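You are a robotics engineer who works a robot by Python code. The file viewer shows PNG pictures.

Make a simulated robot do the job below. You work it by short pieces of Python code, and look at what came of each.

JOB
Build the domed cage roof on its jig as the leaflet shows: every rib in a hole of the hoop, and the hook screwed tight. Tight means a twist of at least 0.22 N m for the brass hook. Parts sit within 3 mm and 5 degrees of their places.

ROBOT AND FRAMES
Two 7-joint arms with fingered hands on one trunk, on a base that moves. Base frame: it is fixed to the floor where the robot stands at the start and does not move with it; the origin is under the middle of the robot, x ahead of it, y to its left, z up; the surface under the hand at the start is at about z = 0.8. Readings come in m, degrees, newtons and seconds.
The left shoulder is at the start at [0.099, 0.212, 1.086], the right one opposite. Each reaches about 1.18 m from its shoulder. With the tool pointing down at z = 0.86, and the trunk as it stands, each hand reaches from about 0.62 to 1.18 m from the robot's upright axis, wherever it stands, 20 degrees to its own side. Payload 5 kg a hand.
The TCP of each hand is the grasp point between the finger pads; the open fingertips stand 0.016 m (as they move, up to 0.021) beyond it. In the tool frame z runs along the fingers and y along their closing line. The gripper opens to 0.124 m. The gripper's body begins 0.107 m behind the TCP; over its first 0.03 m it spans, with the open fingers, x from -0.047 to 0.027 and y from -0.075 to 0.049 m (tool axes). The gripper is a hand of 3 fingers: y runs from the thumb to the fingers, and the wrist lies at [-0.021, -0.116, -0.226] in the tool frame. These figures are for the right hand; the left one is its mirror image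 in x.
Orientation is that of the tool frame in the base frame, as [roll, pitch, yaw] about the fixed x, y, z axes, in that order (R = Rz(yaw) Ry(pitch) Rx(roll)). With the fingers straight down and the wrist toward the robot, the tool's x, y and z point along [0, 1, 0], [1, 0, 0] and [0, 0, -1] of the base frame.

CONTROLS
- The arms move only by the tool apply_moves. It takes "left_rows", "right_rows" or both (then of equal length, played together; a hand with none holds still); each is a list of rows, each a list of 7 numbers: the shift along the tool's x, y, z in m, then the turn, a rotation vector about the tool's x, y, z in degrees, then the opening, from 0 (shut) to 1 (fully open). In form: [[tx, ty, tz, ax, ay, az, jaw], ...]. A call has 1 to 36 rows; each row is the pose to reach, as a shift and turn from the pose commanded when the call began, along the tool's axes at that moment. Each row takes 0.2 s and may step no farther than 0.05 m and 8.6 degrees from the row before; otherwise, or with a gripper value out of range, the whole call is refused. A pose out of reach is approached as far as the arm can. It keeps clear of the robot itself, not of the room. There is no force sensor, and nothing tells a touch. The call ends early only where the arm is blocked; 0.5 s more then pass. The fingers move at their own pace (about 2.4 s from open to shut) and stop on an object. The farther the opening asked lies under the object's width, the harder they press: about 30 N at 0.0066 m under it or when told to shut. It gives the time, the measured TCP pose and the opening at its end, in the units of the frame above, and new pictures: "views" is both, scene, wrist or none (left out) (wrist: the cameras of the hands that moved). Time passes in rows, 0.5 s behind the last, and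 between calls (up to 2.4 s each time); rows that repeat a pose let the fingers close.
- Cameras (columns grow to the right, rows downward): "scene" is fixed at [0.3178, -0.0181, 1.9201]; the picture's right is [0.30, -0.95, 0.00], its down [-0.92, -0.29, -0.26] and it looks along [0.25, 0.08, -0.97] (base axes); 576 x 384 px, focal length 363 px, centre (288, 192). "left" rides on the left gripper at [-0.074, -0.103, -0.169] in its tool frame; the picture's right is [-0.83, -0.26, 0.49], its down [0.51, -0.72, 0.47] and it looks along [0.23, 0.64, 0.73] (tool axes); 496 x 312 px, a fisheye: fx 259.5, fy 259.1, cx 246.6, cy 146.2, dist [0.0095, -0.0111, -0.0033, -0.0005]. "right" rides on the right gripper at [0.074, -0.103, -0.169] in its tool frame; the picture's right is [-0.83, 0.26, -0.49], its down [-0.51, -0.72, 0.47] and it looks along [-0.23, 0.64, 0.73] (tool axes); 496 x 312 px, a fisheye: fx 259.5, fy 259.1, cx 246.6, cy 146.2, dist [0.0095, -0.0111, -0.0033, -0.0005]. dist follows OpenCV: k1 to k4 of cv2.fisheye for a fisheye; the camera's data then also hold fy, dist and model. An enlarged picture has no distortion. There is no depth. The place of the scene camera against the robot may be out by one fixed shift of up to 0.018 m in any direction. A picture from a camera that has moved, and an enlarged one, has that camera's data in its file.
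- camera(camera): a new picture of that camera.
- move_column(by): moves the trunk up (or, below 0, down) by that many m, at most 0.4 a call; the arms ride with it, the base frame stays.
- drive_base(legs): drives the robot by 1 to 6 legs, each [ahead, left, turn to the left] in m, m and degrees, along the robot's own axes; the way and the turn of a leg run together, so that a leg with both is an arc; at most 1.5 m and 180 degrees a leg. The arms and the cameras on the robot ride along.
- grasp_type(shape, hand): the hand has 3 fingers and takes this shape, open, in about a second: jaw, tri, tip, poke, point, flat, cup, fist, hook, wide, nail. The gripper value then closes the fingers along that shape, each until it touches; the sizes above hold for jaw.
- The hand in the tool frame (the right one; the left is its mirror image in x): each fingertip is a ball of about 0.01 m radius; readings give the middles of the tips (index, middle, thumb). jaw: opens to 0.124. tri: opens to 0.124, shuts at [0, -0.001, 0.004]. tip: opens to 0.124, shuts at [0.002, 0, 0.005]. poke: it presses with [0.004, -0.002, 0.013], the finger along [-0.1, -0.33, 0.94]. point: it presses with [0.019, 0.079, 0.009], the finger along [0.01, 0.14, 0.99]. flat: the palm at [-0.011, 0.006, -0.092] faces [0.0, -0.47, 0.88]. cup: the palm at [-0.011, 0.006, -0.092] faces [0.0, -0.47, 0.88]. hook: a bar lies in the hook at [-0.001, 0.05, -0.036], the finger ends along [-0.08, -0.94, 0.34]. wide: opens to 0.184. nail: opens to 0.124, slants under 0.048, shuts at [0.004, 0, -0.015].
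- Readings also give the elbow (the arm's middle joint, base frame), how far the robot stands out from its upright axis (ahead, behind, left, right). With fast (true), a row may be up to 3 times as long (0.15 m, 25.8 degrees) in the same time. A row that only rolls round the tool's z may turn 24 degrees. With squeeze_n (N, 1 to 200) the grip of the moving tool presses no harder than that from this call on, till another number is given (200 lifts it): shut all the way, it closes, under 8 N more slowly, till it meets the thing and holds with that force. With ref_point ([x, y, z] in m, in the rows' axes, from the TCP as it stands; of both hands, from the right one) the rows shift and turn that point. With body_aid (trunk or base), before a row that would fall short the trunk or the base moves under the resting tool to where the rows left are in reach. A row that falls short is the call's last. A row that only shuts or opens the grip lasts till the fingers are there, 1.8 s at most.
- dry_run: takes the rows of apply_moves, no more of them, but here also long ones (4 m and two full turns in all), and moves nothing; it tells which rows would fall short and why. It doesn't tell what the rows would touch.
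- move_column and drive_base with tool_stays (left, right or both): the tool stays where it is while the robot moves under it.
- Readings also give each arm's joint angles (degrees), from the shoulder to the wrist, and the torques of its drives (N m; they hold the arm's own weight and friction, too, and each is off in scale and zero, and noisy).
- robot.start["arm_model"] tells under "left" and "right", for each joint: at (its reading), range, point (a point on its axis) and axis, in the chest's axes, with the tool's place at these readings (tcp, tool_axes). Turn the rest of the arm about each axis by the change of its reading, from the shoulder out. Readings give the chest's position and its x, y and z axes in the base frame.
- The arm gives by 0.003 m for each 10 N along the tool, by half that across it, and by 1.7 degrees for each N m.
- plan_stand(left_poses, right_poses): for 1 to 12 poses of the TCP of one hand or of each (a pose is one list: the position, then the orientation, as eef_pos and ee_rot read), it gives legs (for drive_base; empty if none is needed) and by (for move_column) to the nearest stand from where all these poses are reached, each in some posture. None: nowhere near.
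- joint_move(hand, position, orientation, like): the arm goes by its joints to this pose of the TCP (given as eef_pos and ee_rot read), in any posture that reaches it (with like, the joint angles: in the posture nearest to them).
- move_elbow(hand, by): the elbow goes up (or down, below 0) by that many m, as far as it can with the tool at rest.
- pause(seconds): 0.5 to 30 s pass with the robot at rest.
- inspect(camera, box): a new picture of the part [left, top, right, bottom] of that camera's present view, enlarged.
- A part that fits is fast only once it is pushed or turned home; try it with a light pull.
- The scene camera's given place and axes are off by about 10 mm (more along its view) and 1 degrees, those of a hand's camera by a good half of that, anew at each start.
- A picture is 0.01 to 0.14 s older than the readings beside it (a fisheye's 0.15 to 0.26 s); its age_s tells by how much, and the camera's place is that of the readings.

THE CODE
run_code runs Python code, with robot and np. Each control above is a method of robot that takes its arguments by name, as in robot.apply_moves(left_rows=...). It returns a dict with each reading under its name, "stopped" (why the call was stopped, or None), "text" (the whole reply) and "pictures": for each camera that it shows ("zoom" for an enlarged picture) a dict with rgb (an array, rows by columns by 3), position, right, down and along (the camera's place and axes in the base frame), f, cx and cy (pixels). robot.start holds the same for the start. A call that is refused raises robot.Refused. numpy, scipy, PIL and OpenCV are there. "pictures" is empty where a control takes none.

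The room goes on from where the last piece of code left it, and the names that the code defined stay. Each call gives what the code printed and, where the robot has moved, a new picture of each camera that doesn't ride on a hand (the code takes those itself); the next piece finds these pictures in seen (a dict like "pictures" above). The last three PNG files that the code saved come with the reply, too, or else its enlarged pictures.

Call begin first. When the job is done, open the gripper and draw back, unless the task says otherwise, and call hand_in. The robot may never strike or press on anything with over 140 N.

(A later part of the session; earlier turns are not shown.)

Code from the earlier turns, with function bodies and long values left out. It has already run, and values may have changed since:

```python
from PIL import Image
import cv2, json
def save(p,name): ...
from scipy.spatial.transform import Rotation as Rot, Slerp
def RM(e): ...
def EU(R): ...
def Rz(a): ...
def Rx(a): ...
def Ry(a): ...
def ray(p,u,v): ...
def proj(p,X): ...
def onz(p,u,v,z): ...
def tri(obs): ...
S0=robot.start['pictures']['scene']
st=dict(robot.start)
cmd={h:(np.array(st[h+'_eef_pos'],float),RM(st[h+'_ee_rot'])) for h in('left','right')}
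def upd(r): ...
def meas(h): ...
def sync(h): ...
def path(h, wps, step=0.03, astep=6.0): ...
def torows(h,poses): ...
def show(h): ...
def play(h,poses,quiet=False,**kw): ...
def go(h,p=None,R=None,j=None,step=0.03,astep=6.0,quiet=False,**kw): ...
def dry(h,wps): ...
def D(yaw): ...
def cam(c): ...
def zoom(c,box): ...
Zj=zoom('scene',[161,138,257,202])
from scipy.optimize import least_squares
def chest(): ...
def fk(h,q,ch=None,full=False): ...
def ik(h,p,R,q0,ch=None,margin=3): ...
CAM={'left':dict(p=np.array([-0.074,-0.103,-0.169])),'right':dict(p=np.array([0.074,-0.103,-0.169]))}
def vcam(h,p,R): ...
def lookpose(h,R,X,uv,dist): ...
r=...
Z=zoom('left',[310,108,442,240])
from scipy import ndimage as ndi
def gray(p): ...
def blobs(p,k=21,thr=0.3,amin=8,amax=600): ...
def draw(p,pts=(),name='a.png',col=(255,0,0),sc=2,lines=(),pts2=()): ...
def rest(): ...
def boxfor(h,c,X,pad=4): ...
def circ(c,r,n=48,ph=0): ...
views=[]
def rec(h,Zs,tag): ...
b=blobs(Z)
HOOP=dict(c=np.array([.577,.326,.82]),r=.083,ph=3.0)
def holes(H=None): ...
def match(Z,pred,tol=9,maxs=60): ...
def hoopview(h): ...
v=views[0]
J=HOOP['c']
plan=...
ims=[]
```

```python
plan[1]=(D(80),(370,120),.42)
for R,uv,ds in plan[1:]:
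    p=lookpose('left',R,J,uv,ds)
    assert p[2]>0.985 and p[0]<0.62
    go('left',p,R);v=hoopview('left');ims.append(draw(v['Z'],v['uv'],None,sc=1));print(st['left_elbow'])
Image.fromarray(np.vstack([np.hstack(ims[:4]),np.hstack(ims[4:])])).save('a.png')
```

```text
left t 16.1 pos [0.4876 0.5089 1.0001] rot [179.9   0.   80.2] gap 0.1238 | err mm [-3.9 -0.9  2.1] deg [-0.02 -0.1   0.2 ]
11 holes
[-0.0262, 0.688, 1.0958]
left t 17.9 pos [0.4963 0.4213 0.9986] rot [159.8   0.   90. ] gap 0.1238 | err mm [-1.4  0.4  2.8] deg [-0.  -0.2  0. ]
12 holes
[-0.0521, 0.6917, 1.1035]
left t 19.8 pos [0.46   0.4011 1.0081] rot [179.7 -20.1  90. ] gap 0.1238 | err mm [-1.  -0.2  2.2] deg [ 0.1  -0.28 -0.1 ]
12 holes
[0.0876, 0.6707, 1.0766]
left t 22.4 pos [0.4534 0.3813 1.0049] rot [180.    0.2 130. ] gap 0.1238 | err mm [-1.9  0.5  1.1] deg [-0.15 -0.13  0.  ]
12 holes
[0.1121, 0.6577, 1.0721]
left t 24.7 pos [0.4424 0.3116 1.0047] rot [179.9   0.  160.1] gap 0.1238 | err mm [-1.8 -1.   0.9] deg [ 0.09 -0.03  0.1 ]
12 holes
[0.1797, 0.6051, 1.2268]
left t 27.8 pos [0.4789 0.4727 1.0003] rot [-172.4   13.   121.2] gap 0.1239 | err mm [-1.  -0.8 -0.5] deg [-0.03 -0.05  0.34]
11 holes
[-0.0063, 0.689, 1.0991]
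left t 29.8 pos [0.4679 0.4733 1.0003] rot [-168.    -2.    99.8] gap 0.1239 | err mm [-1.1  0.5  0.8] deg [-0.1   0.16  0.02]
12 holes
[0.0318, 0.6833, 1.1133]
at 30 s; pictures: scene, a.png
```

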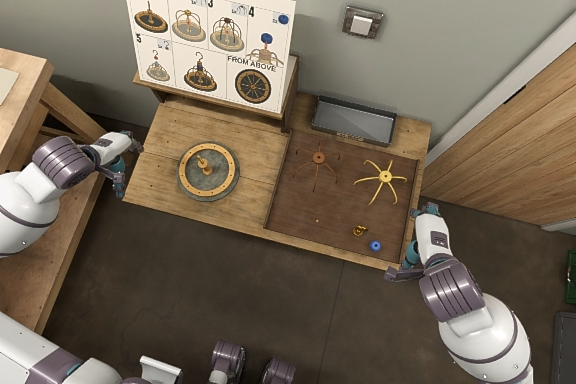

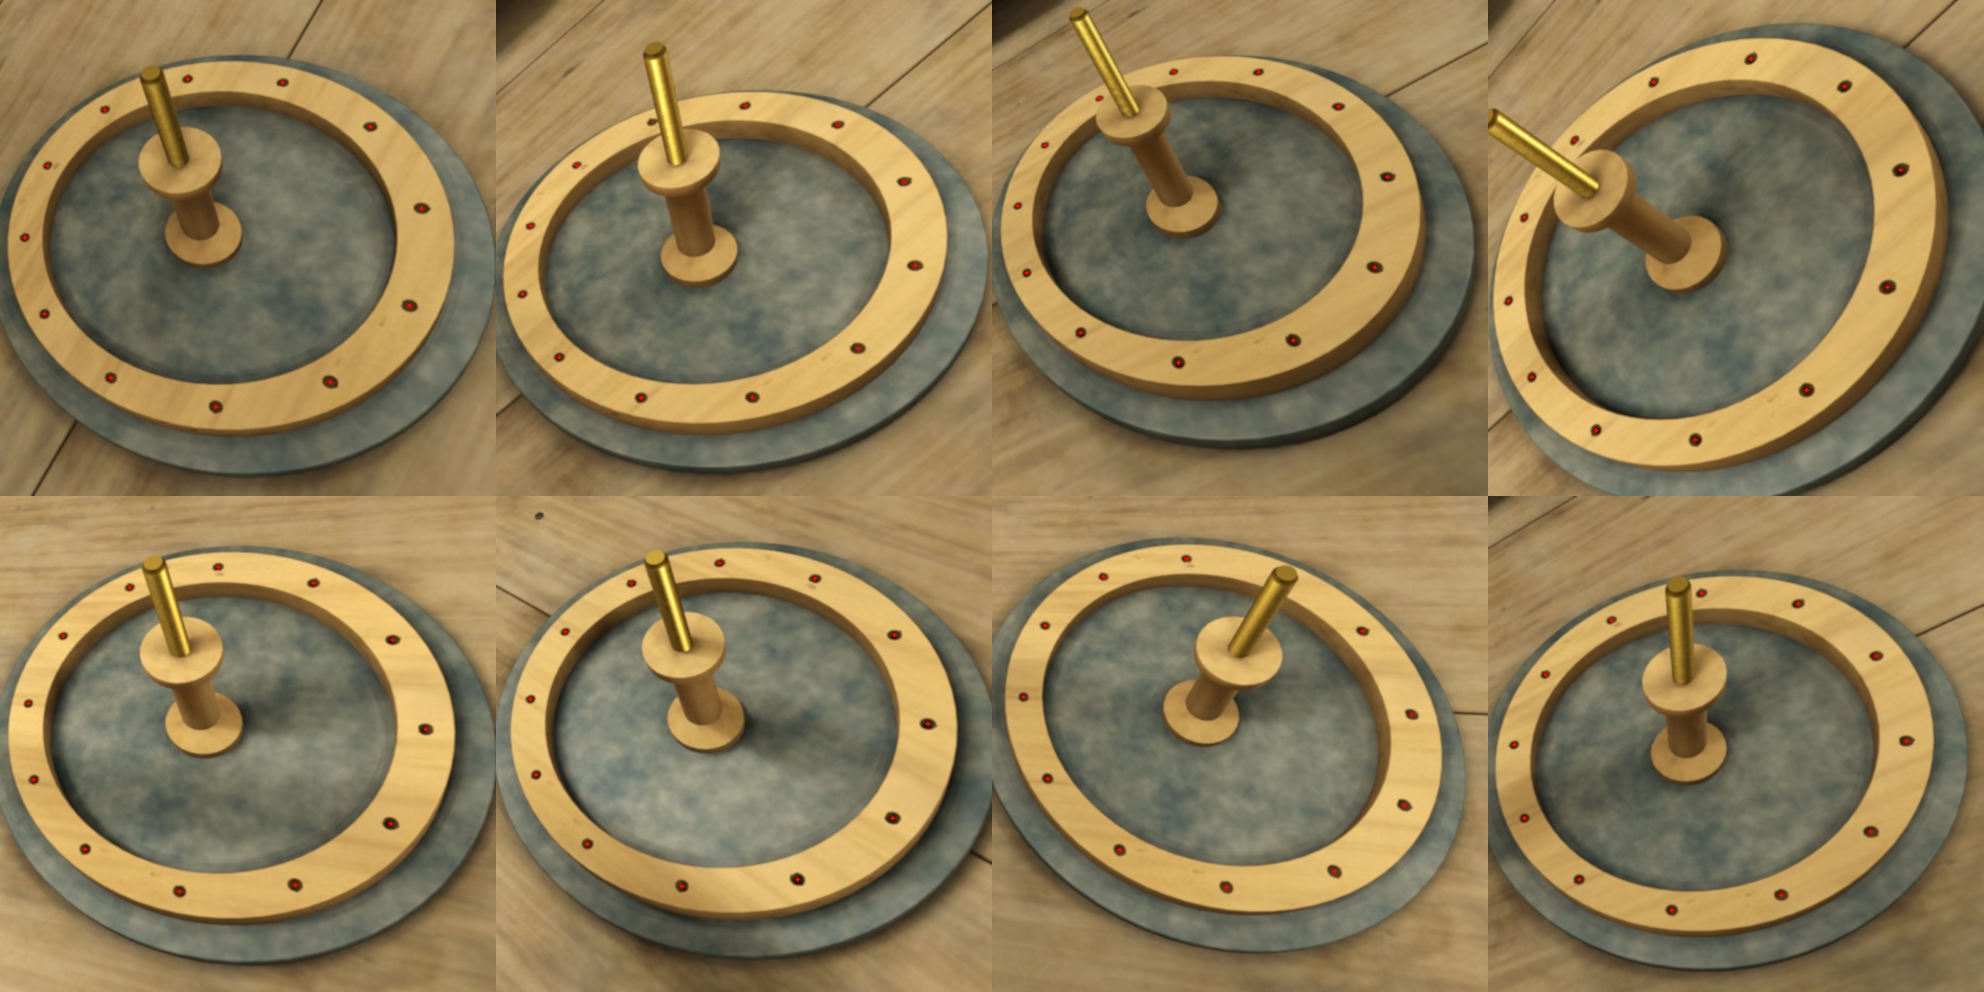

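```python
COR={'left':np.zeros(6),'right':np.zeros(6),'scene':np.zeros(6)}
def cR_(Z): 
    M=np.array([Z['right'],Z['down'],Z['along']],float).T;u,s,vt=np.linalg.svd(M);return u@vt
def fix(Z,h,x=None,half=0.5):
    x=COR[h] if x is None else x
    Rc=cR_(Z);d=dict(Z);d['position']=np.array(Z['position'])+Rc@x[:3]/1000
    R2=Rc@Rot.from_rotvec(np.radians(x[3:6])).as_matrix();d['right'],d['down'],d['along']=R2.T
    d['cx']=Z['cx']-half;d['cy']=Z['cy']-half
    return d
def ba(h,vs,half=0.5,verbose=True):
    def f(x):
        H=dict(c=x[6:9]/1000,r=x[9]/1000,ph=x[10]);o=[]
        for v in vs: o.append((proj(fix(v['Z'],h,x[:6],half),holes(H)[v['idx']])-v['uv']).ravel())
        return np.concatenate(o)
    s=least_squares(f,np.r_[np.zeros(6),HOOP['c']*1000,83,3])
    cov=np.linalg.inv(s.jac.T@s.jac)*np.mean(s.fun**2)
    print('rms',np.sqrt(np.mean(s.fun**2)),s.x,np.sqrt(np.diag(cov)))
    k=0
    for v in vs:
        n=len(v['idx'])*2;e=s.fun[k:k+n].reshape(-1,2);k+=n
        if verbose: print(e.mean(0),e.std(0))
    return s.x
x=ba('left',views,0.5);x0=ba('left',views,0.0,False)
for v in views:
    p,R=v['meas'];pc,Rc_=v['cmd'];Z=v['Z']
    print(R.T@(Z['position']-p)*1000,Rc_.T@(Z['position']-pc)*1000,np.degrees(Rot.from_matrix(CAM['left']['R'].T@R.T@cR_(Z)).as_rotvec()))
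```

```text
rms 1.4246064884753207 [ -0.3832   1.9673   9.9475   0.8104   0.3108  -0.0439 579.4211 328.0045 824.4202  80.5901   2.5961] [0.8476 0.9213 0.6662 0.1223 0.1316 0.089  0.124  0.1405 0.3319 0.1407 0.088 ]
[0.3637 1.4997] [0.1597 0.2213]
[-2.3687 -2.3498] [0.351  0.5369]
[ 1.1704 -0.7782] [0.1701 0.4498]
[0.7668 1.6364] [0.3854 0.3439]
[-0.2851  2.2636] [0.214  0.4566]
[ 1.8932 -1.9633] [0.3467 0.3937]
[-1.3983 -0.6774] [0.4544 0.1489]
[-0.2035  0.0845] [0.133  0.3181]
[0.1599 0.2598] [0.175  0.2686]
rms 1.4229519411507445 [ -0.4415   2.0873  10.0157   0.7937   0.3515  -0.047  579.4247 328.0078 824.4421  80.6188   2.5938] [0.8461 0.9196 0.6655 0.1221 0.1314 0.0889 0.1239 0.1403 0.3316 0.1406 0.0879]
[ -73.7539 -101.2432 -171.1   ] [ -73.1933 -103.3347 -171.2164] [0.0114 0.067  0.0453]
[ -72.0819 -103.6611 -169.6494] [ -73.6281 -105.1834 -168.8718] [0.0747 0.1345 0.1193]
[ -71.1817 -102.1845 -169.1786] [ -73.0626 -106.0415 -170.7992] [0.1016 0.1185 0.1477]
[ -74.3    -101.4489 -168.8133] [ -73.4325 -103.267  -170.7269] [0.0093 0.0769 0.1443]
[ -72.0877 -101.5048 -169.2484] [ -72.8715 -102.4923 -171.4042] [-0.0327  0.1613  0.0277]
[ -72.9287 -102.1664 -169.673 ] [ -72.1317 -104.1797 -171.6718] [-0.0587 -0.0164  0.0243]
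[ -75.2021 -101.8701 -168.5881] [ -73.8528 -104.1704 -169.0718] [0.0266 0.2254 0.0445]
[ -74.4117 -101.6563 -169.4544] [ -74.7985 -102.7692 -168.7059] [0.0092 0.0997 0.0228]
[ -73.294  -101.5591 -170.0236] [ -72.9062 -102.5322 -170.7956] [ 0.0084  0.1168 -0.0423]
at 30 s; pictures: none, as the robot has not moved
```

```python
CAM['left']['p']=np.array([-0.0733,-0.1019,-0.1695])
CAM['left']['R']=Rot.from_matrix([v['meas'][1].T@cR_(v['Z']) for v in views]).mean().as_matrix()
def repose(Z,h,p,R):
    d=dict(Z);Rc=R@CAM[h]['R'];d['position']=p+R@CAM[h]['p'];d['right'],d['down'],d['along']=Rc.T;return d
for key in('meas','cmd','fk'):
    print(key)
    vs=[]
    for v in views:
        pr=fk('left',v['q'],v['ch']) if key=='fk' else v[key]
        vs.append(dict(v,Z=repose(v['Z'],'left',*pr)))
    ba('left',vs)
```

```text
meas
rms 1.1424499075445291 [  2.9866   1.7975   8.9517   0.4094  -0.0141  -0.3591 577.785  327.0099 823.5341  80.4603   3.1516] [0.6806 0.7399 0.5319 0.0983 0.1055 0.0715 0.0992 0.1127 0.2653 0.1126 0.0707]
[ 0.0051 -1.4095] [0.1408 0.2183]
[-1.1555 -0.9329] [0.2265 0.0534]
[0.3609 0.4801] [0.2557 0.3137]
[1.2531 0.5441] [0.3007 0.1389]
[-0.1769  2.0415] [0.1905 0.2036]
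[-2.2993  0.8771] [0.2784 0.2354]
[ 0.7555 -0.3977] [0.3443 0.1163]
[-0.052  -0.0422] [0.1631 0.1438]
[ 1.421  -1.6054] [0.3947 0.3392]
cmd
rms 1.3990707465563417 [  1.7696   3.4657   8.3426   0.7748   0.1637  -0.2306 579.6339 327.0763 821.7994  80.8558   2.7999] [0.8416 0.9077 0.657  0.1203 0.1299 0.087  0.1221 0.1383 0.3326 0.139  0.0869]
[0.0312 0.6437] [0.3942 0.4495]
[ 2.0217 -0.4217] [0.2643 0.4368]
[1.7312 1.9216] [0.6902 0.1633]
[-1.2552  0.1677] [0.181  0.1385]
[-1.9185 -1.3157] [0.2895 0.2389]
[1.2848 0.4034] [0.837  0.3625]
[0.3057 1.4503] [0.4906 0.4214]
[-1.1611 -2.3055] [1.0763 1.246 ]
[-0.9799 -0.3358] [0.2971 0.4518]
fk
rms 1.3561209240143153 [  1.7389   0.0159   7.3371   0.19    -0.0091   0.1145 576.8987 328.0401 821.9759  80.9299   2.8445] [0.8226 0.8963 0.6369 0.1181 0.1266 0.0857 0.1185 0.1345 0.3188 0.1348 0.0841]
[0.8005 0.0302] [0.304  0.4843]
[0.5923 0.6053] [0.2813 0.1628]
[-0.1496 -0.4147] [0.3587 0.2223]
[ 0.4236 -0.6725] [0.513  0.1576]
[-1.0234 -2.6497] [0.5924 0.215 ]
[-0.0142 -1.1371] [0.3116 0.1292]
[ 1.2478 -0.6514] [0.1764 0.2939]
[-1.4967  2.2082] [0.2922 0.2469]
[-0.0977  3.1991] [0.1482 0.5637]
at 30 s; pictures: none, as the robot has not moved
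```

```python
def fused(v):
    h=v['h'];Z=v['Z'] if isinstance(v['Z'],dict) else v['Z'][0]
    Rc=cR_(Z)@CAM[h]['R'].T;pc=np.array(Z['position'])-Rc@CAM[h]['p']
    pf,Rf=fk(h,v['q'],v['ch']);pm,Rm=v['meas']
    return (pc+pm+pf)/3,Rot.from_matrix([Rc,Rm,Rf]).mean().as_matrix()
def tcam(Z,h,p,R,x=None): return fix(repose(Z,h,p,R),h,x)
def ba2(h,vs,H0=None):
    F=[fused(v) for v in vs]
    def f(x):
        H=dict(c=x[6:9]/1000,r=x[9]/1000,ph=x[10]);o=[x[:3]/8,x[3:6]/0.8]
        if H0: o.append((x[6:11]-np.r_[H0['c']*1000,H0['r']*1000,H0['ph']])/[.3,.3,.5,.1,.1])
        for i,v in enumerate(vs):
            e=x[11+6*i:17+6*i];p,R=F[i]
            c=tcam(v['Z'],h,p+e[:3]/1000,Rot.from_rotvec(np.radians(e[3:])).as_matrix()@R,x[:6])
            o.append((proj(c,holes(H)[v['idx']])-v['uv']).ravel()/0.15);o.append(e/[.5,.5,.5,.07,.07,.07])
        return np.concatenate(o)
    s=least_squares(f,np.r_[np.zeros(6),HOOP['c']*1000,HOOP['r']*1000,HOOP['ph'],np.zeros(6*len(vs))])
    cov=np.linalg.inv(s.jac.T@s.jac)
    print('chi',np.sqrt(np.mean(s.fun**2)),s.x[:11],np.sqrt(np.diag(cov))[:11]);print(s.x[11:].reshape(-1,6))
    return s.x
x=ba2('left',views)
COR['left']=x[:6].copy();HOOP=dict(c=x[6:9]/1000,r=x[9]/1000,ph=x[10])
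def pnp(c,idx,uv,X=None,sig=(3,0.4)):
    X=holes()[idx] if X is None else X
    def f(e): return np.r_[(proj(fix(c,None,e,0),X)-uv).ravel()/0.15,e[:3]/sig[0],e[3:]/sig[1]]
    s=least_squares(f,np.zeros(6));return fix(c,None,s.x,0),s.x,np.sqrt(np.mean(s.fun[:-6]**2))*.15
for v in views:
    v['C'],e,rm=pnp(tcam(v['Z'],'left',*fused(v)),v['idx'],v['uv']);print(e,rm)
# rod top & rod foot by hand
top=[(0,161.5,89),(1,150.5,74),(2,655-496,49),(3,1078-992,13),(5,153,563-496),(6,655-496,557-496),(7,1286-992,573-496),(8,1679-1488,584-496)]
print(tri([(views[i]['C'],u,w) for i,u,w in top]))
```

```text
chi 0.4127396255367094 [  1.3903   1.3328   8.2373   0.4149   0.0561  -0.2401 578.1437 327.7321 823.2293  80.7941   3.0241] [0.7805 0.5159 1.3757 0.0676 0.062  0.0885 0.3772 0.376  0.9565 0.3368 0.12  ]
[[-0.1375 -0.0333  0.0943 -0.0002 -0.0005  0.0319]
 [ 0.4933 -0.0307  0.1964 -0.0102 -0.0211 -0.0046]
 [ 0.1809 -0.4049 -0.3044  0.0281  0.0273 -0.03  ]
 [-0.149  -0.1104 -0.3282  0.004  -0.0311  0.0216]
 [-0.062   0.2341 -0.305   0.004  -0.0262 -0.0362]
 [ 0.3857  0.0813  0.1338 -0.0223  0.0147  0.0373]
 [ 0.1018  0.0172  0.5816 -0.0263 -0.0218 -0.0208]
 [-0.198   0.3273 -0.2427  0.0093  0.0075 -0.0161]
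 [-0.6151 -0.0806  0.1741 -0.0178  0.0062  0.0097]]
[ 0.1205 -0.0198 -0.192  -0.0141 -0.0271 -0.0214] 0.059039262906499856
[-0.4035 -0.2436  0.1935  0.0187 -0.0036 -0.0011] 0.05826600559596999
[ 0.3631 -0.3556  0.313  -0.027   0.0158  0.0506] 0.06771769465379628
[ 0.4592  0.3775 -0.0237  0.0259 -0.0433 -0.0159] 0.056512422293698225
[ 0.1735  0.5273  0.2478  0.0555 -0.0121  0.0039] 0.0533607620386763
[-0.077  -0.7231  0.1196 -0.0624  0.0078 -0.016 ] 0.05664925076608483
[-0.4576 -0.4925 -0.4072 -0.0162  0.0528  0.0072] 0.059621407316035754
[-0.3674  0.3402  0.2901  0.0047  0.0157  0.0113] 0.05483385603567056
[ 0.1169  0.5009 -0.4589  0.0021  0.0059 -0.0188] 0.06370704045013634
(array([0.5781, 0.3276, 0.9438]), [array([-0.5, -0.6]), array([ 0.4, -1. ]), array([-1. , -0.1]), array([-0.8, -0.3]), array([0.3, 0.5]), array([0.2, 1.5]), array([0.1, 0.6]), array([-0.9,  0.8])])
at 30 s; pictures: none, as the robot has not moved
```

```python
J=HOOP['c'].copy()
go('left',[0.47,0.56,1.08],D(90))
M=np.diag([-1,1,1.])
CAM['right']['p']=CAM['left']['p']*[-1,1,1];CAM['right']['R']=M@CAM['left']['R']@M
planR=[(D(90),(128,165),.39),(D(120),(128,165),.39),(D(150),(128,150),.39),(Ry(-20)@D(100),(128,200),.38),(Rx(-20)@D(110),(143,120),.39),(D(70),(128,165),.39)]
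ps=[lookpose('right',R,J,uv,ds) for R,uv,ds in planR]
for p in ps: print(p)
print(dry('right',[([0.52,0,1.08],D(90),1)]+[(p,a[0],1) for p,a in zip(ps,planR)]))
```

```text
left t 31.6 pos [0.4676 0.557  1.0812] rot [-179.9    0.1   89.8] gap 0.1239 | err mm [-2.4 -3.   1.2] deg [-0.1  0.1 -0.2]
[0.521  0.2067 1.0066]
[0.5892 0.1943 1.0066]
[0.6558 0.1982 0.9971]
[0.5156 0.2311 1.0046]
[0.5162 0.2221 1.0197]
[0.4831 0.2335 1.0066]
every row is in reach
right fingertips at the last pose, as now bent (base frame): [[0.553, 0.217, 1.003], [0.545, 0.193, 1.002], [0.415, 0.258, 1.005]]
at 32 s; pictures: scene
```

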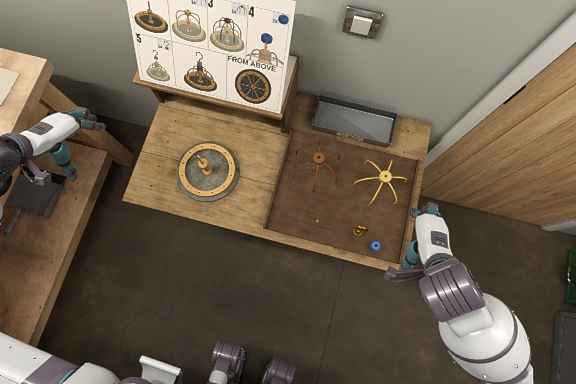

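```python
planR[2]=(D(133),(128,150),.40)
go('right',[0.52,0,1.08],D(90))
ims=[];vr=[]
for R,uv,ds in planR:
    p=lookpose('right',R,J,uv,ds)
    assert p[2]>0.985 and p[0]<0.63
    go('right',p,R);v=hoopview('right');vr.append(v);ims.append(draw(v['Z'],v['uv'],None,sc=1))
Image.fromarray(np.vstack([np.hstack(ims[:3]),np.hstack(ims[3:])])).save('a.png')
for v in vr:
    p,R=v['meas'];print(R.T@(v['Z']['position']-p)*1000,np.degrees(Rot.from_matrix(CAM['right']['R'].T@R.T@cR_(v['Z'])).as_rotvec()))
xr=ba2('right',vr,HOOP);COR['right']=xr[:6].copy()
```

```text
right t 34.1 pos [ 0.5176 -0.0002  1.0797] rot [-179.8    0.1   89.8] gap 0.1239 | err mm [-2.4 -0.2 -0.3] deg [-0.1  0.2 -0.2]
right t 36.1 pos [0.5187 0.2092 1.005 ] rot [-179.8    0.1   89.8] gap 0.1239 | err mm [-2.3  2.5 -1.6] deg [-0.1  0.2 -0.2]
12 holes
right t 37.9 pos [0.5879 0.1929 1.008 ] rot [-179.8   -0.1  120. ] gap 0.1239 | err mm [-1.3 -1.4  1.4] deg [-0.01  0.22  0.  ]
12 holes
right t 39.5 pos [0.6112 0.1771 1.0072] rot [-179.9    0.2  133.3] gap 0.1239 | err mm [-1.   0.1  1.3] deg [-0.21 -0.06  0.3 ]
11 holes
right t 41.8 pos [0.5145 0.232  1.0069] rot [160.2   3.2  99.4] gap 0.1239 | err mm [-1.1  0.9  2.3] deg [ 0.22 -0.05 -0.  ]
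12 holes
right t 43.9 pos [0.5155 0.2208 1.021 ] rot [-172.9   18.9  111.1] gap 0.1239 | err mm [-0.7 -1.3  1.3] deg [-0.14 -0.05 -0.07]
11 holes
right t 46.4 pos [0.4824 0.2337 1.0072] rot [180.   -0.3  69.6] gap 0.1239 | err mm [-0.7  0.2  0.6] deg [ 0.28 -0.1  -0.4 ]
12 holes
[  72.924  -103.1245 -169.8478] [ 0.2306 -0.0074  0.0082]
[  74.0907 -102.4691 -169.0144] [ 0.0802  0.0912 -0.1431]
[  72.7766 -103.836  -168.0741] [ 0.0197 -0.0823  0.0414]
[  73.0239 -101.3433 -167.8296] [ 0.1106 -0.0837 -0.0024]
[  74.1419 -103.0952 -167.688 ] [-0.0248 -0.1154 -0.0375]
[  72.9369 -101.9517 -169.1464] [ 0.0114 -0.1307 -0.0364]
chi 0.4224576073122425 [ -1.7578  -1.0099   0.7957   0.3039   0.0032  -0.6966 577.9796 327.4545 823.606   80.8268   3.0047] [0.5051 0.425  0.5943 0.0589 0.0529 0.0664 0.2659 0.266  0.4578 0.0979 0.0862]
[[-0.1683  0.0809 -0.1001  0.0422  0.0014 -0.0284]
 [ 0.1861  0.07   -0.1794 -0.0265 -0.0281  0.037 ]
 [ 0.8986 -0.1907  0.0086  0.0011 -0.0595  0.022 ]
 [-0.4001  0.0532 -0.7467 -0.0052  0.0406  0.0252]
 [-0.1778  0.6894  0.6886  0.0325  0.0154 -0.0122]
 [ 0.1175  0.0683 -0.0477 -0.0128  0.0126 -0.0449]]
at 47 s; pictures: scene, a.png
```

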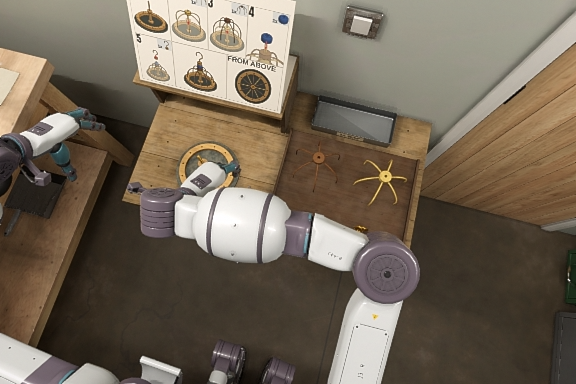

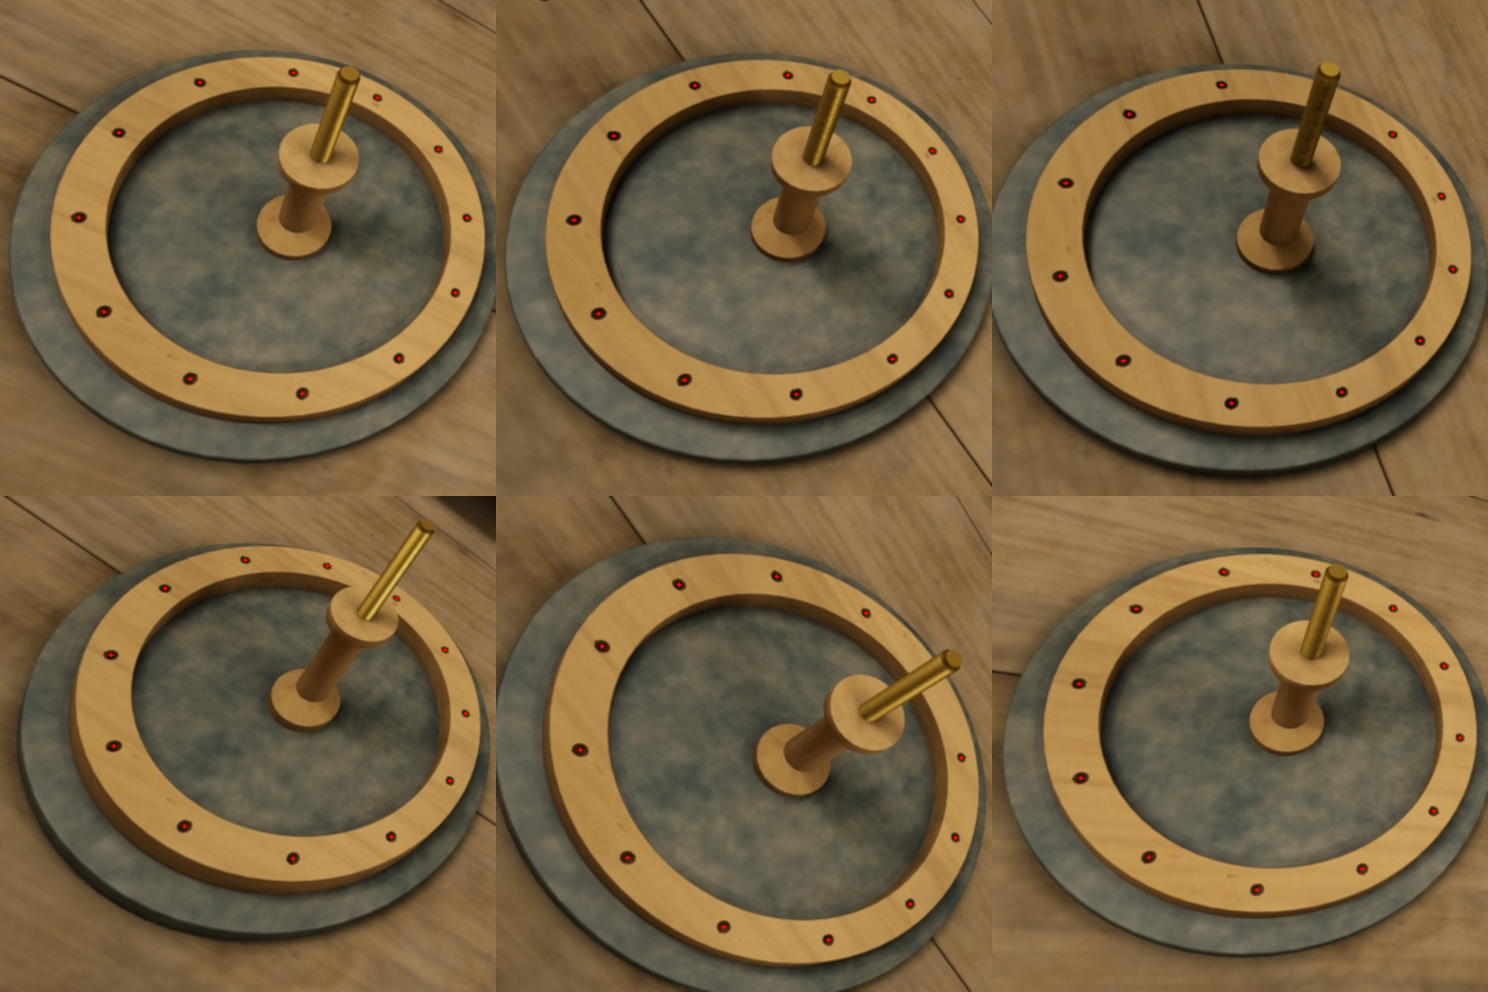

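```python
def nowcam(h,Z): return tcam(Z,h,*fused(dict(h=h,Z=Z,meas=meas(h),q=np.array(st[h+'_joint angles']),ch=chest())))
def look(h,X,pad=3):
    if h=='scene':
        c=fix(S0,'scene');return fix(zoom(h,boxfor(h,c,np.array(X),pad)),'scene')
    c=fix(vcam(h,*meas(h)),h)
    return nowcam(h,zoom(h,boxfor(h,c,np.array(X),pad)))
def cyl(c,r,z0,z1): return np.vstack([circ([c[0],c[1],z0],r,24),circ([c[0],c[1],z1],r,24)])
def upright(C,X,half,n=600):
    o=np.array(C['position']);a=np.array(X)-o;d=np.linalg.norm(a);a/=d
    r=np.cross(a,[0,0,1.]);r/=np.linalg.norm(r);dn=np.cross(a,r)
    V=dict(position=o,along=a,right=r,down=dn,f=n/2*d/half,cx=(n-1)/2,cy=(n-1)/2)
    u,v=np.meshgrid(np.arange(n),np.arange(n))
    P=o+a+((u-V['cx'])/V['f'])[...,None]*r+((v-V['cy'])/V['f'])[...,None]*dn
    m=proj(C,P).astype(np.float32)
    V['rgb']=cv2.remap(np.ascontiguousarray(C['rgb']).astype(np.uint8),m[...,0],m[...,1],cv2.INTER_CUBIC);return V
# scene camera correction from the hoop + rod top
i_,m_=match(Zj,proj(Zj,holes()))
def fsc(x): return np.r_[(proj(fix(Zj,'scene',x),np.vstack([holes()[i_],[J[0],J[1],.9438]]))-np.vstack([m_,[223.5,109.5]])).ravel()/.2,x[:3]/12,x[3:]/1]
s=least_squares(fsc,np.zeros(6));COR['scene']=s.x;print(len(i_),s.x,s.fun)
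Sc=fix(S0,'scene')
Y0=onz(Sc,385.3,175.7,.89);B0=onz(Sc,318.3,157,.91);print(Y0,B0)
go('right',[0.52,0.0,1.08],D(90))
Yv=[]
for R,uv,ds in [(D(90),(128,165),.37),(D(30),(128,165),.37),(Ry(-35)@D(100),(128,200),.33)]:
    p=lookpose('right',R,[Y0[0],Y0[1],.84],uv,ds);print(p)
    assert p[2]>0.93
    go('right',p,R);rest();C=look('right',cyl(Y0,.088,.805,.88));Yv.append(C)
Image.fromarray(np.hstack([c['rgb'] for c in Yv])).save('a.png')
```

```text
12 [  3.6588   8.7848 -23.4185  -0.266    0.4019  -0.1724] [ 0.2009  0.1411  0.4451  0.365   0.2973  0.5466 -0.2193  0.4681 -0.2307 -0.018  -0.9827  0.0486 -0.9238  0.0061 -0.0055 -0.2155 -0.1867 -0.9409  0.5151
 -0.421   0.5804 -0.7116  0.303  -0.116   0.2341  0.7942  0.3049  0.7321 -1.9515 -0.266   0.4019 -0.1724]
[ 0.7082 -0.2169  0.89  ] [ 0.6956 -0.0065  0.91  ]
right t 49.1 pos [ 0.5211 -0.0012  1.0821] rot [179.7  -0.2  89.8] gap 0.1239 | err mm [ 1.1 -1.2  2.1] deg [ 0.2 -0.3 -0.2]
[ 0.6592 -0.3356  1.0053]
right t 52.3 pos [ 0.6599 -0.3325  1.0069] rot [179.9  -0.1  89.9] gap 0.1239 | err mm [0.7 3.1 1.6] deg [ 0.1 -0.1 -0.1]
[ 0.581  -0.2338  1.0053]
right t 55.3 pos [ 0.5819 -0.2344  1.0056] rot [179.7  -0.2  29.9] gap 0.1239 | err mm [ 0.9 -0.6  0.3] deg [-0.16 -0.32 -0.1 ]
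[ 0.6399 -0.308   0.9684]
right t 58.9 pos [ 0.6402 -0.309   0.9684] rot [145.3   6.1  98.5] gap 0.1239 | err mm [ 0.3 -1.   0. ] deg [-0.36 -0.17  0.29]
at 59 s; pictures: scene, a.png
```

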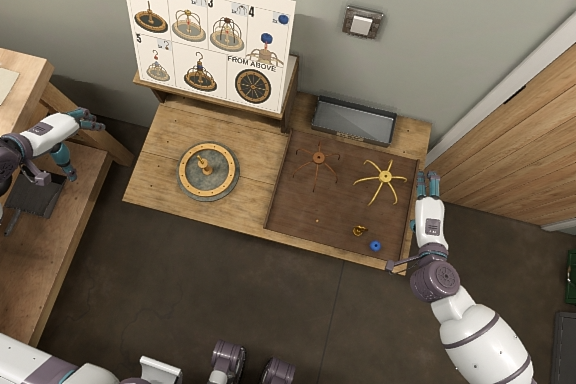

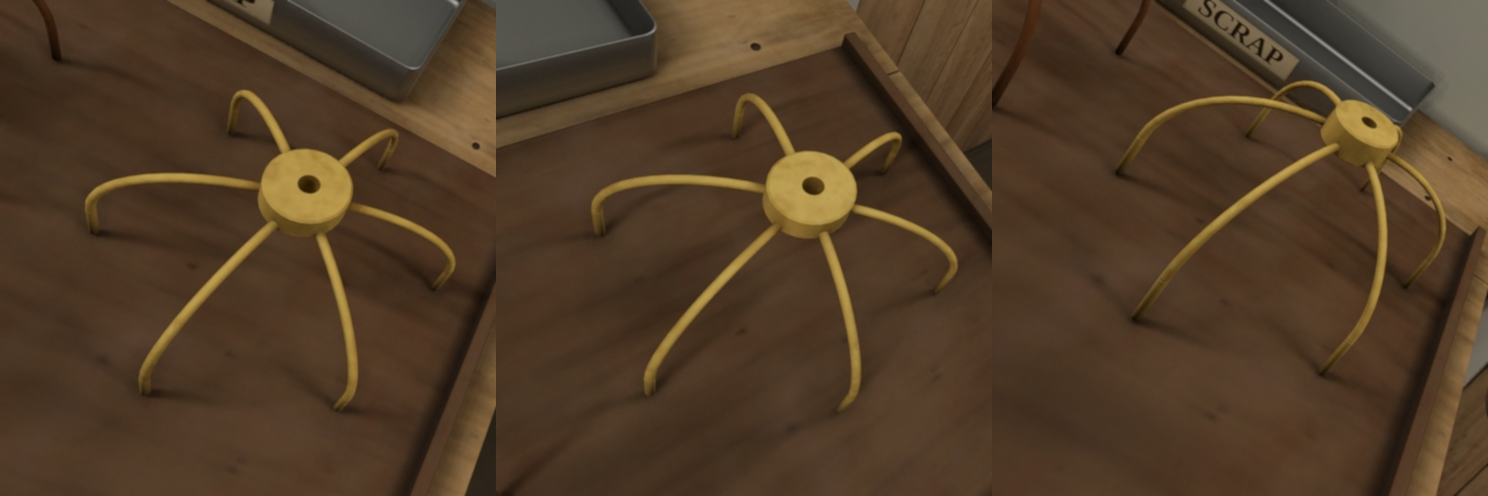

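```python
t0_=[(93,233),(146,393),(338,408),(436,289),(382,168),(231,135)]
t1_=[(153,394),(344,410),(439,293),(384,174),(239,139),(103,235)]
t2_=[(127,174),(144,320),(331,374),(413,288),(371,190),(256,137)]
Yh,e=tri([(Yv[0],309.5,184),(Yv[1],317.5,186),(Yv[2],377,122)]);print(Yh,e)
Yt=[]
for a,b,c in zip(t0_,t1_,t2_):
    X,e=tri([(Yv[0],*a),(Yv[1],*b),(Yv[2],*c)]);d=X-Yh;Yt.append(X);print(X,np.hypot(*d[:2]),np.degrees(np.arctan2(d[1],d[0])),e)
Bv=[]
go('right',[0.6,-0.25,1.03],Ry(-20)@D(95))
for R,uv,ds in [(Ry(-35)@D(100),(128,200),.34),(D(80),(128,165),.38),(D(135),(128,165),.38)]:
    p=lookpose('right',R,[B0[0],B0[1],.85],uv,ds);print(p)
    assert p[2]>0.97
    go('right',p,R);rest();C=look('right',cyl(B0,.088,.805,.89));Bv.append(C)
Image.fromarray(np.hstack([c['rgb'] for c in Bv])).save('a.png')
```

```text
[ 0.7049 -0.2182  0.9002] [array([-1.9, -0.4]), array([ 0.4, -1.1]), array([0.4, 0.8])]
[ 0.677  -0.1428  0.8111] 0.08047928156669747 110.32413344700832 [array([-0.8, -0.6]), array([ 1.6, -2.2]), array([-2.1,  0.4])]
[ 0.6256 -0.2047  0.8108] 0.08051291368249182 170.32310541753748 [array([-1.9, -0.3]), array([ 0.7, -1.8]), array([-1. ,  1.1])]
[ 0.6533 -0.2803  0.8106] 0.08064937438038872 -129.75505240687625 [array([-1.9,  0.5]), array([ 0.8, -2.5]), array([-1.5,  0.9])]
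[ 0.7342 -0.2946  0.8084] 0.08175648628046317 -68.99349633748525 [array([-2.8, -0.6]), array([ 1.7, -2.9]), array([-1. ,  1.5])]
[ 0.7839 -0.2326  0.8116] 0.0803080745958993 -10.318116259928681 [array([-2.4,  0.8]), array([ 1.3, -3.8]), array([-1.2,  0.6])]
[ 0.7565 -0.157   0.8105] 0.08007668976102944 49.881155681355686 [array([-1.5, -1.1]), array([ 2.3, -2.3]), array([-1.5,  0.8])]
right t 60.8 pos [ 0.6018 -0.2515  1.0307] rot [160.    1.7  94.5] gap 0.1239 | err mm [ 1.8 -1.5  0.7] deg [ 0.01 -0.07 -0.2 ]
[ 0.6195 -0.0987  0.9845]
right t 62.6 pos [ 0.6193 -0.0986  0.9831] rot [145.5   5.6  98.1] gap 0.1239 | err mm [-0.2  0.1 -1.4] deg [ 0.1   0.1  -0.13]
[ 0.6226 -0.1153  1.0243]
right t 64.9 pos [ 0.6222 -0.1158  1.0256] rot [180.   -0.2  80.1] gap 0.1239 | err mm [-0.4 -0.5  1.3] deg [ 0.2  -0.03  0.1 ]
[ 0.7429 -0.1287  1.0243]
STOPPED/SHORT None 
 t: 68.6
left_eef_pos: [0.4676, 0.5574, 1.0816]
left_ee_rot: [-179.8, 0.1, 89.8]
left_finger_gap: 0.1239
left_shape: jaw
left_fingertips: [[-0.0089, 0.0711, 0.0036], [0.0161, 0.0722, 0.0052], [0.0002, -0.0721, 0.0017]]
left_joint angles: [130.4, 90.6, -65.2, 109.6, 87.6, -82.4, 19.2]
left_joint torques: [26.69, -2.02, 21.9, -4.08, -0.44, 1.04, -0.64]
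left_elbow: [-0.0214, 0.6906, 1.0992]
right_eef_pos: [0.7286, -0.1273, 1.0243]
right_ee_rot: [-179.9, 0.1, 128.5]
right_finger_gap: 0.1239
right_sha
target [ 0.7429 -0.1287  1.0243] [180.   0. 135.]
right t 68.6 pos [ 0.7286 -0.1273  1.0243] rot [-179.9    0.1  128.5] gap 0.1239 | err mm [0. 0. 0.] deg [0. 0. 0.]
Traceback (most recent call last):
  File "code24", line 14, in <module>
    go('right',p,R);rest();C=look('right',cyl(B0,.088,.805,.89));Bv.append(C)
    ~~^^^^^^^^^^^^^
  File "code6", line 46, in go
    return play(h,path(h,[(p,R,j)],step,astep),quiet=quiet,**kw)
  File "code6", line 41, in play
    print('STOPPED/SHORT',r['stopped'],'\n',r['text'][:500]); print('target',ch[-1][0],EU(ch[-1][1])); sync(h); show(h); raise RuntimeError('stopped')
                                                                                                                         ^^^^^^^^^^^^^^^^^^^^^^^^^^^^^
RuntimeError: stopped
at 69 s; pictures: scene, 130_zoom.png, 133_zoom.png
```

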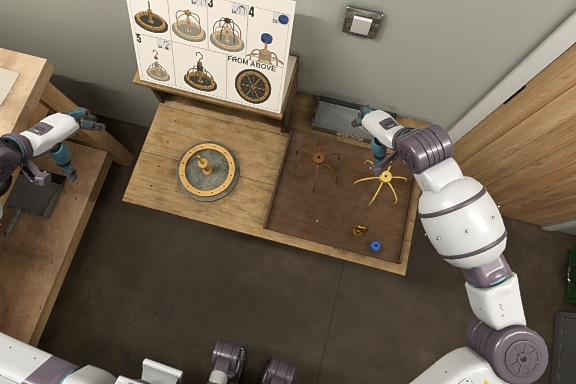

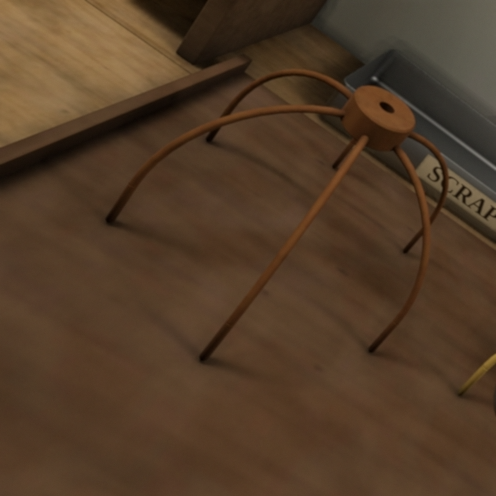

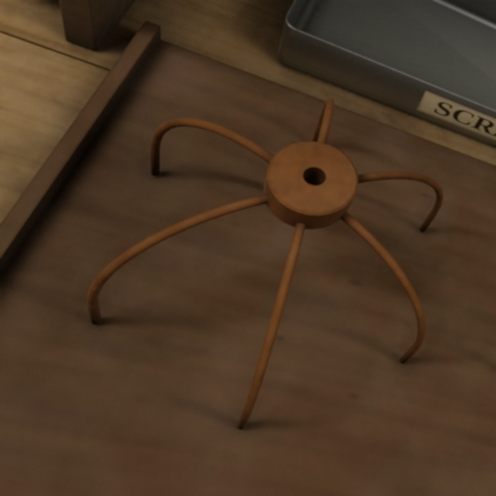

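```python
print(st['right_joint angles'],st['chest position'])
rest();sync('right');C=look('right',cyl(B0,.088,.805,.89));Bv.append(C)
Image.fromarray(np.hstack([c['rgb'] for c in Bv])).save('a.png')
V1=upright(Yv[2],[Yh[0],Yh[1],.89],.03);V2=upright(Bv[0],[B0[0],B0[1],.905],.03)
Image.fromarray(np.hstack([V1['rgb'],V2['rgb']])).save('b.png')
```

```text
[133.7, 40.8, -80.9, 85.9, -90.2, 67.6, -172.1] [-0.0686, 0.0005, 1.0938]
at 69 s; pictures: scene, a.png, b.png
```

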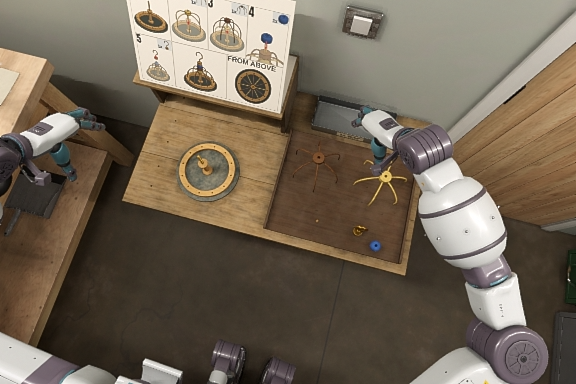

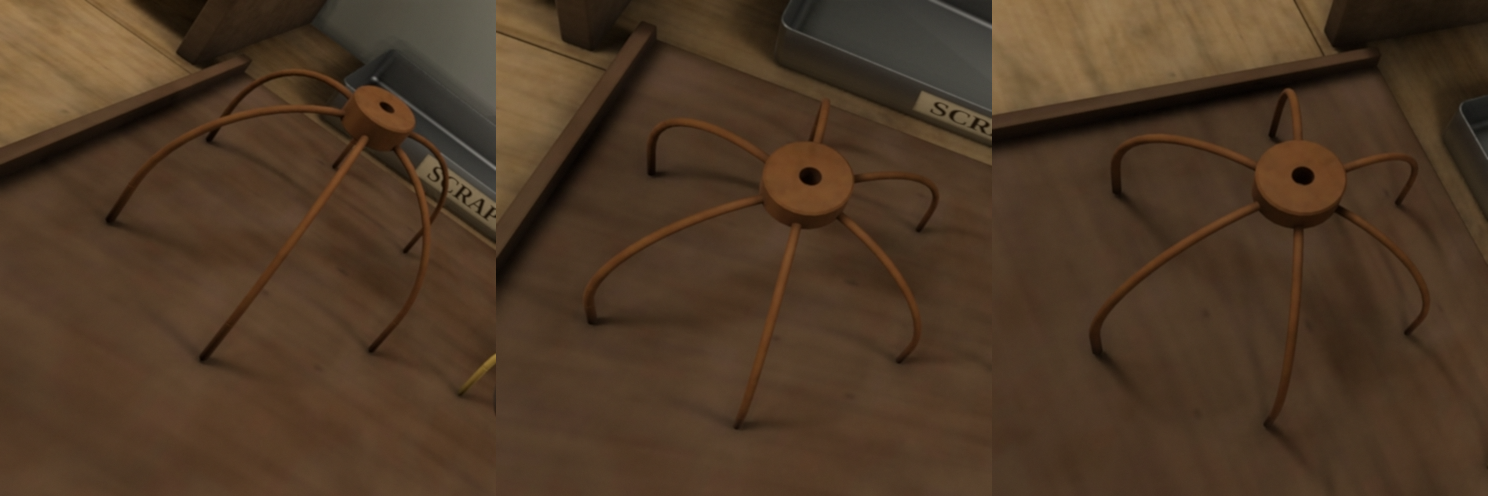

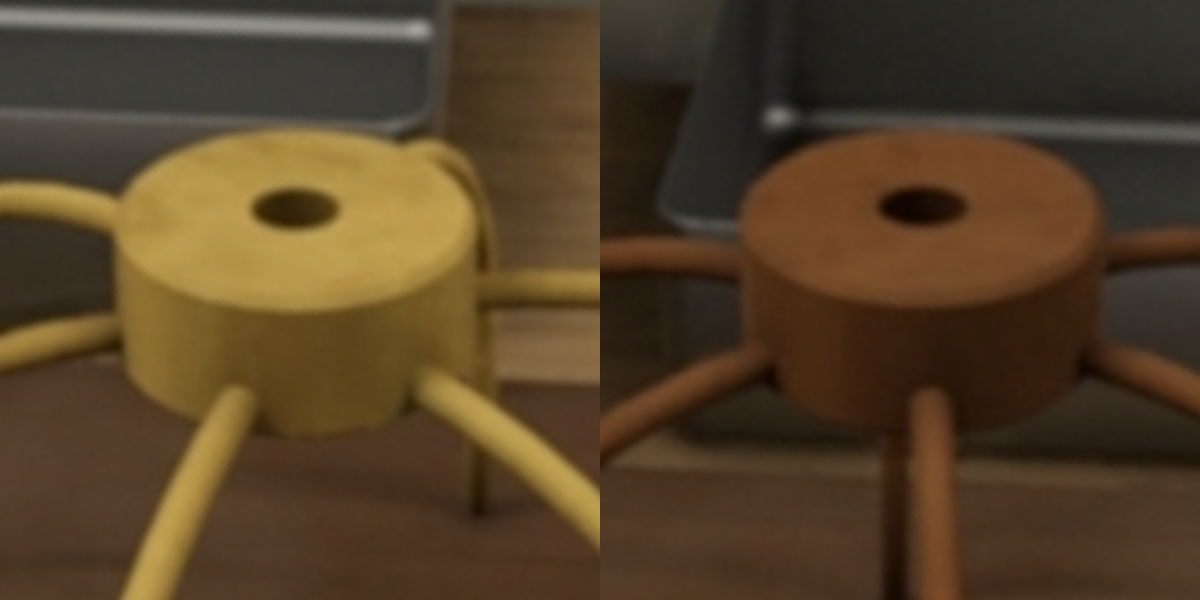

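```python
b0=[(110,221),(203,360),(371,351),(405,251),(335,168),(209,141)]
b1=[(593-496,323),(738-496,428),(899-496,361),(918-496,231),None,(652-496,174)]
b2=[(1117-992,194),(1097-992,352),(1268-992,425),(1407-992,333),(1399-992,204),(1274-992,135)]
Bh,e=tri([(Bv[0],387,106.5),(Bv[1],314.5,176.5),(Bv[2],310.5,176)]);print(Bh,e)
Bt=[]
for a,b,c in zip(b0,b1,b2):
    X,e=tri([(Bv[i],*q) for i,q in enumerate((a,b,c)) if q]);d=X-Bh;Bt.append(X);print(X,np.hypot(*d[:2]),np.degrees(np.arctan2(d[1],d[0])),e)
H0=onz(Sc,357.8,231.5,.825);K0=onz(Sc,375.5,245.3,.825);print(H0,K0)
go('right',[0.6,-0.2,1.05],D(90))
Hv=[];mid=(H0+K0)/2
for R,uv,ds in [(D(90),(128,165),.36),(D(30),(128,165),.36),(Ry(-45)@D(100),(128,200),.30)]:
    p=lookpose('right',R,[mid[0],mid[1],.84],uv,ds);print(p)
    assert p[2]>0.92
    go('right',p,R);rest();C=look('right',np.vstack([cyl(H0,.025,.81,.90),cyl(K0,.018,.81,.84)]));Hv.append(C)
Image.fromarray(np.hstack([c['rgb'] for c in Hv])).save('a.png')
```

```text
[ 0.6926 -0.0092  0.9173] [array([-0.5,  0.6]), array([ 1.5, -0.9]), array([-1.2, -0.7])]
[0.6412 0.0515 0.8126] 0.07952263851488539 130.26701896509707 [array([-0.8,  1.1]), array([ 2. , -1.4]), array([-1.5, -0.9])]
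[ 0.6137 -0.0236  0.8124] 0.08024899602002565 -169.6684683062804 [array([-0.9,  0.1]), array([ 1. , -1.7]), array([-1.6,  0.9])]
[ 0.6658 -0.0849  0.8122] 0.08035436535989045 -109.48747921347189 [array([-0.7,  0.4]), array([ 1.3, -0.8]), array([-1. , -0.2])]
[ 0.744  -0.0707  0.8138] 0.08014511895029883 -50.17700173486452 [array([-0.5,  0.5]), array([ 1.3, -1.3]), array([-1.3, -0.1])]
[0.7731 0.0037 0.8124] 0.08152317040022002 9.057152954838672 [array([-0.1, -0.1]), array([0. , 0.2])]
[0.7214 0.066  0.8119] 0.08054724994013215 69.05580072521553 [array([-1. , -0.2]), array([ 1.6, -2. ]), array([-1.5,  1. ])]
[ 0.5311 -0.1909  0.825 ] [ 0.5066 -0.2537  0.825 ]
right t 71.1 pos [ 0.5975 -0.2033  1.051 ] rot [180.   -0.3  89.9] gap 0.1239 | err mm [-2.5 -3.3  1. ] deg [ 0.3 -0.  -0.1]
[ 0.4739 -0.3397  0.9962]
right t 73.1 pos [ 0.4755 -0.3409  0.9967] rot [180.   -0.3  90. ] gap 0.1239 | err mm [ 1.6 -1.2  0.5] deg [ 0.3 -0.   0. ]
[ 0.3947 -0.2421  0.9962]
right t 76.7 pos [ 0.395  -0.2429  0.9967] rot [-179.9   -0.2   30.2] gap 0.1239 | err mm [ 0.3 -0.8  0.5] deg [ 0.19 -0.12  0.2 ]
[ 0.4556 -0.3101  0.9405]
STOPPED/SHORT None 
 t: 78.4
left_eef_pos: [0.4669, 0.5572, 1.0823]
left_ee_rot: [-179.8, 0.0, 89.9]
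left_finger_gap: 0.1239
left_shape: jaw
left_fingertips: [[-0.0089, 0.0711, 0.0036], [0.0161, 0.0722, 0.0052], [0.0002, -0.0721, 0.0017]]
left_joint angles: [130.3, 90.5, -64.7, 109.5, 87.7, -82.7, 19.2]
left_joint torques: [24.74, -2.23, 21.59, -2.96, -0.62, 1.11, -0.63]
left_elbow: [-0.0197, 0.69, 1.0984]
right_eef_pos: [0.4084, -0.2559, 0.9873]
right_ee_rot: [171.9, -2.9, 42.9]
right_finger_gap: 0.1239
right_shape
target [ 0.4556 -0.3101  0.9405] [135.4385   7.053   97.1071]
right t 78.4 pos [ 0.4084 -0.2559  0.9873] rot [171.9  -2.9  42.9] gap 0.1239 | err mm [0. 0. 0.] deg [0. 0. 0.]
Traceback (most recent call last):
  File "code26", line 15, in <module>
    go('right',p,R);rest();C=look('right',np.vstack([cyl(H0,.025,.81,.90),cyl(K0,.018,.81,.84)]));Hv.append(C)
    ~~^^^^^^^^^^^^^
  File "code6", line 46, in go
    return play(h,path(h,[(p,R,j)],step,astep),quiet=quiet,**kw)
  File "code6", line 41, in play
    print('STOPPED/SHORT',r['stopped'],'\n',r['text'][:500]); print('target',ch[-1][0],EU(ch[-1][1])); sync(h); show(h); raise RuntimeError('stopped')
                                                                                                                         ^^^^^^^^^^^^^^^^^^^^^^^^^^^^^
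RuntimeError: stopped
at 78 s; pictures: scene, 142_zoom.png, 145_zoom.png
```

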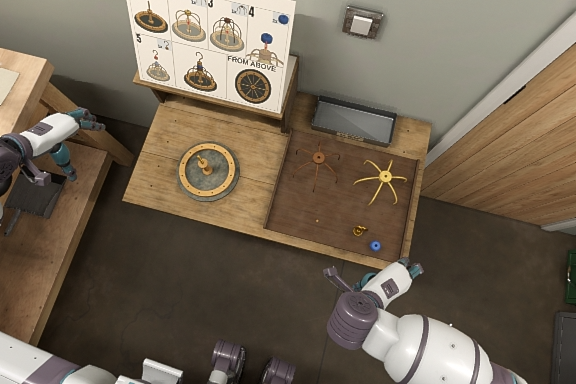

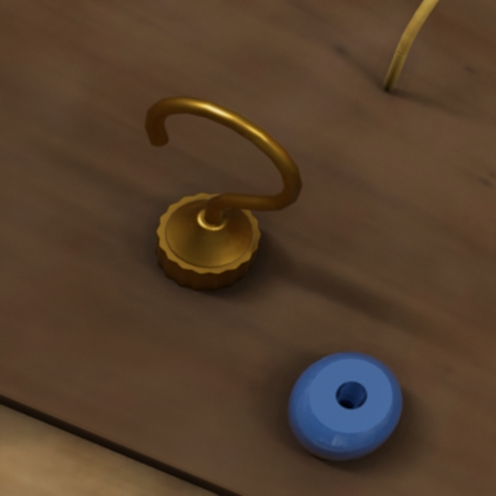

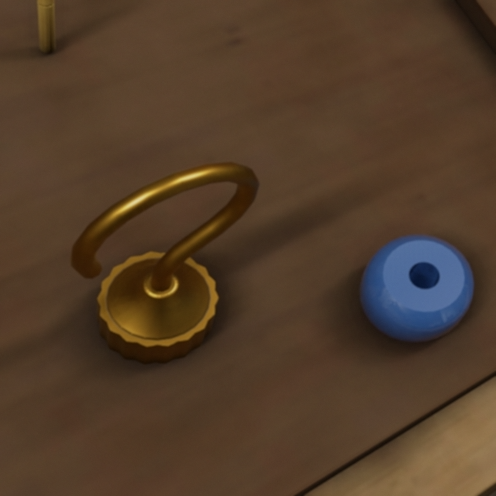

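```python
print(st['right_joint angles'])
def T(yaw,t=0,s=0): return D(yaw)@Rx(-t)@Ry(s)
def okpath(h,wps):
    t=dry(h,wps);return t.startswith('every row is in reach'),t
def go(h,p=None,R=None,j=None,step=0.03,astep=6.0,quiet=False,check=True,**kw):
    ps=path(h,[(p,R,j)],step,astep)
    if check:
        t=robot.dry_run(**{h+'_rows':torows(h,ps[:36] if len(ps)<=36 else ps[::-1][::2][::-1][:36])})['text']
        if not t.startswith('every row is in reach'): print(t);raise RuntimeError('not in reach')
    return play(h,ps,quiet=quiet,**kw)
for yaw in(20,35,50):
  for t in(30,45):
    R=T(yaw,t);p=lookpose('right',R,[mid[0],mid[1],.84],(128,200),.32)
    print(yaw,t,p,okpath('right',[(p,R,1)])[1][:150])
```

```text
[156.9, 58.8, -103.2, 143.8, -108.1, 111.4, -55.3]
20 30 [ 0.4105 -0.1943  0.9591] every row is in reach
right fingertips at the last pose, as now bent (base frame): [[0.44, -0.251, 0.99], [0.417, -0.261, 0.99], [0.389, -0.137, 0.92]
20 45 [ 0.4007 -0.1674  0.9386] every row is in reach
right fingertips at the last pose, as now bent (base frame): [[0.427, -0.214, 0.985], [0.404, -0.224, 0.985], [0.384, -0.121, 0.
35 30 [ 0.407  -0.2233  0.9591] right hand would fall short: row 1, 2 (row 1: joint 4 at its end (1 is at the shoulder); short by 0.019 m and 10.0 degrees; the last pose is in reach 
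35 45 [ 0.3905 -0.1998  0.9386] right hand would fall short: row 1, 2 (row 1: joint 4 at its end (1 is at the shoulder); short by 0.037 m and 19.0 degrees; another posture of the arm
50 30 [ 0.411  -0.2522  0.9591] right hand would fall short: row 1, 2 (row 1: joint 4 at its end (1 is at the shoulder); short by 0.013 m and 11.0 degrees; the last pose is in reach 
50 45 [ 0.3891 -0.2338  0.9386] right hand would fall short: row 1, 2 (row 1: joint 4 at its end (1 is at the shoulder); short by 0.028 m and 18.0 degrees; the last pose is in reach
at 78 s; pictures: scene
```

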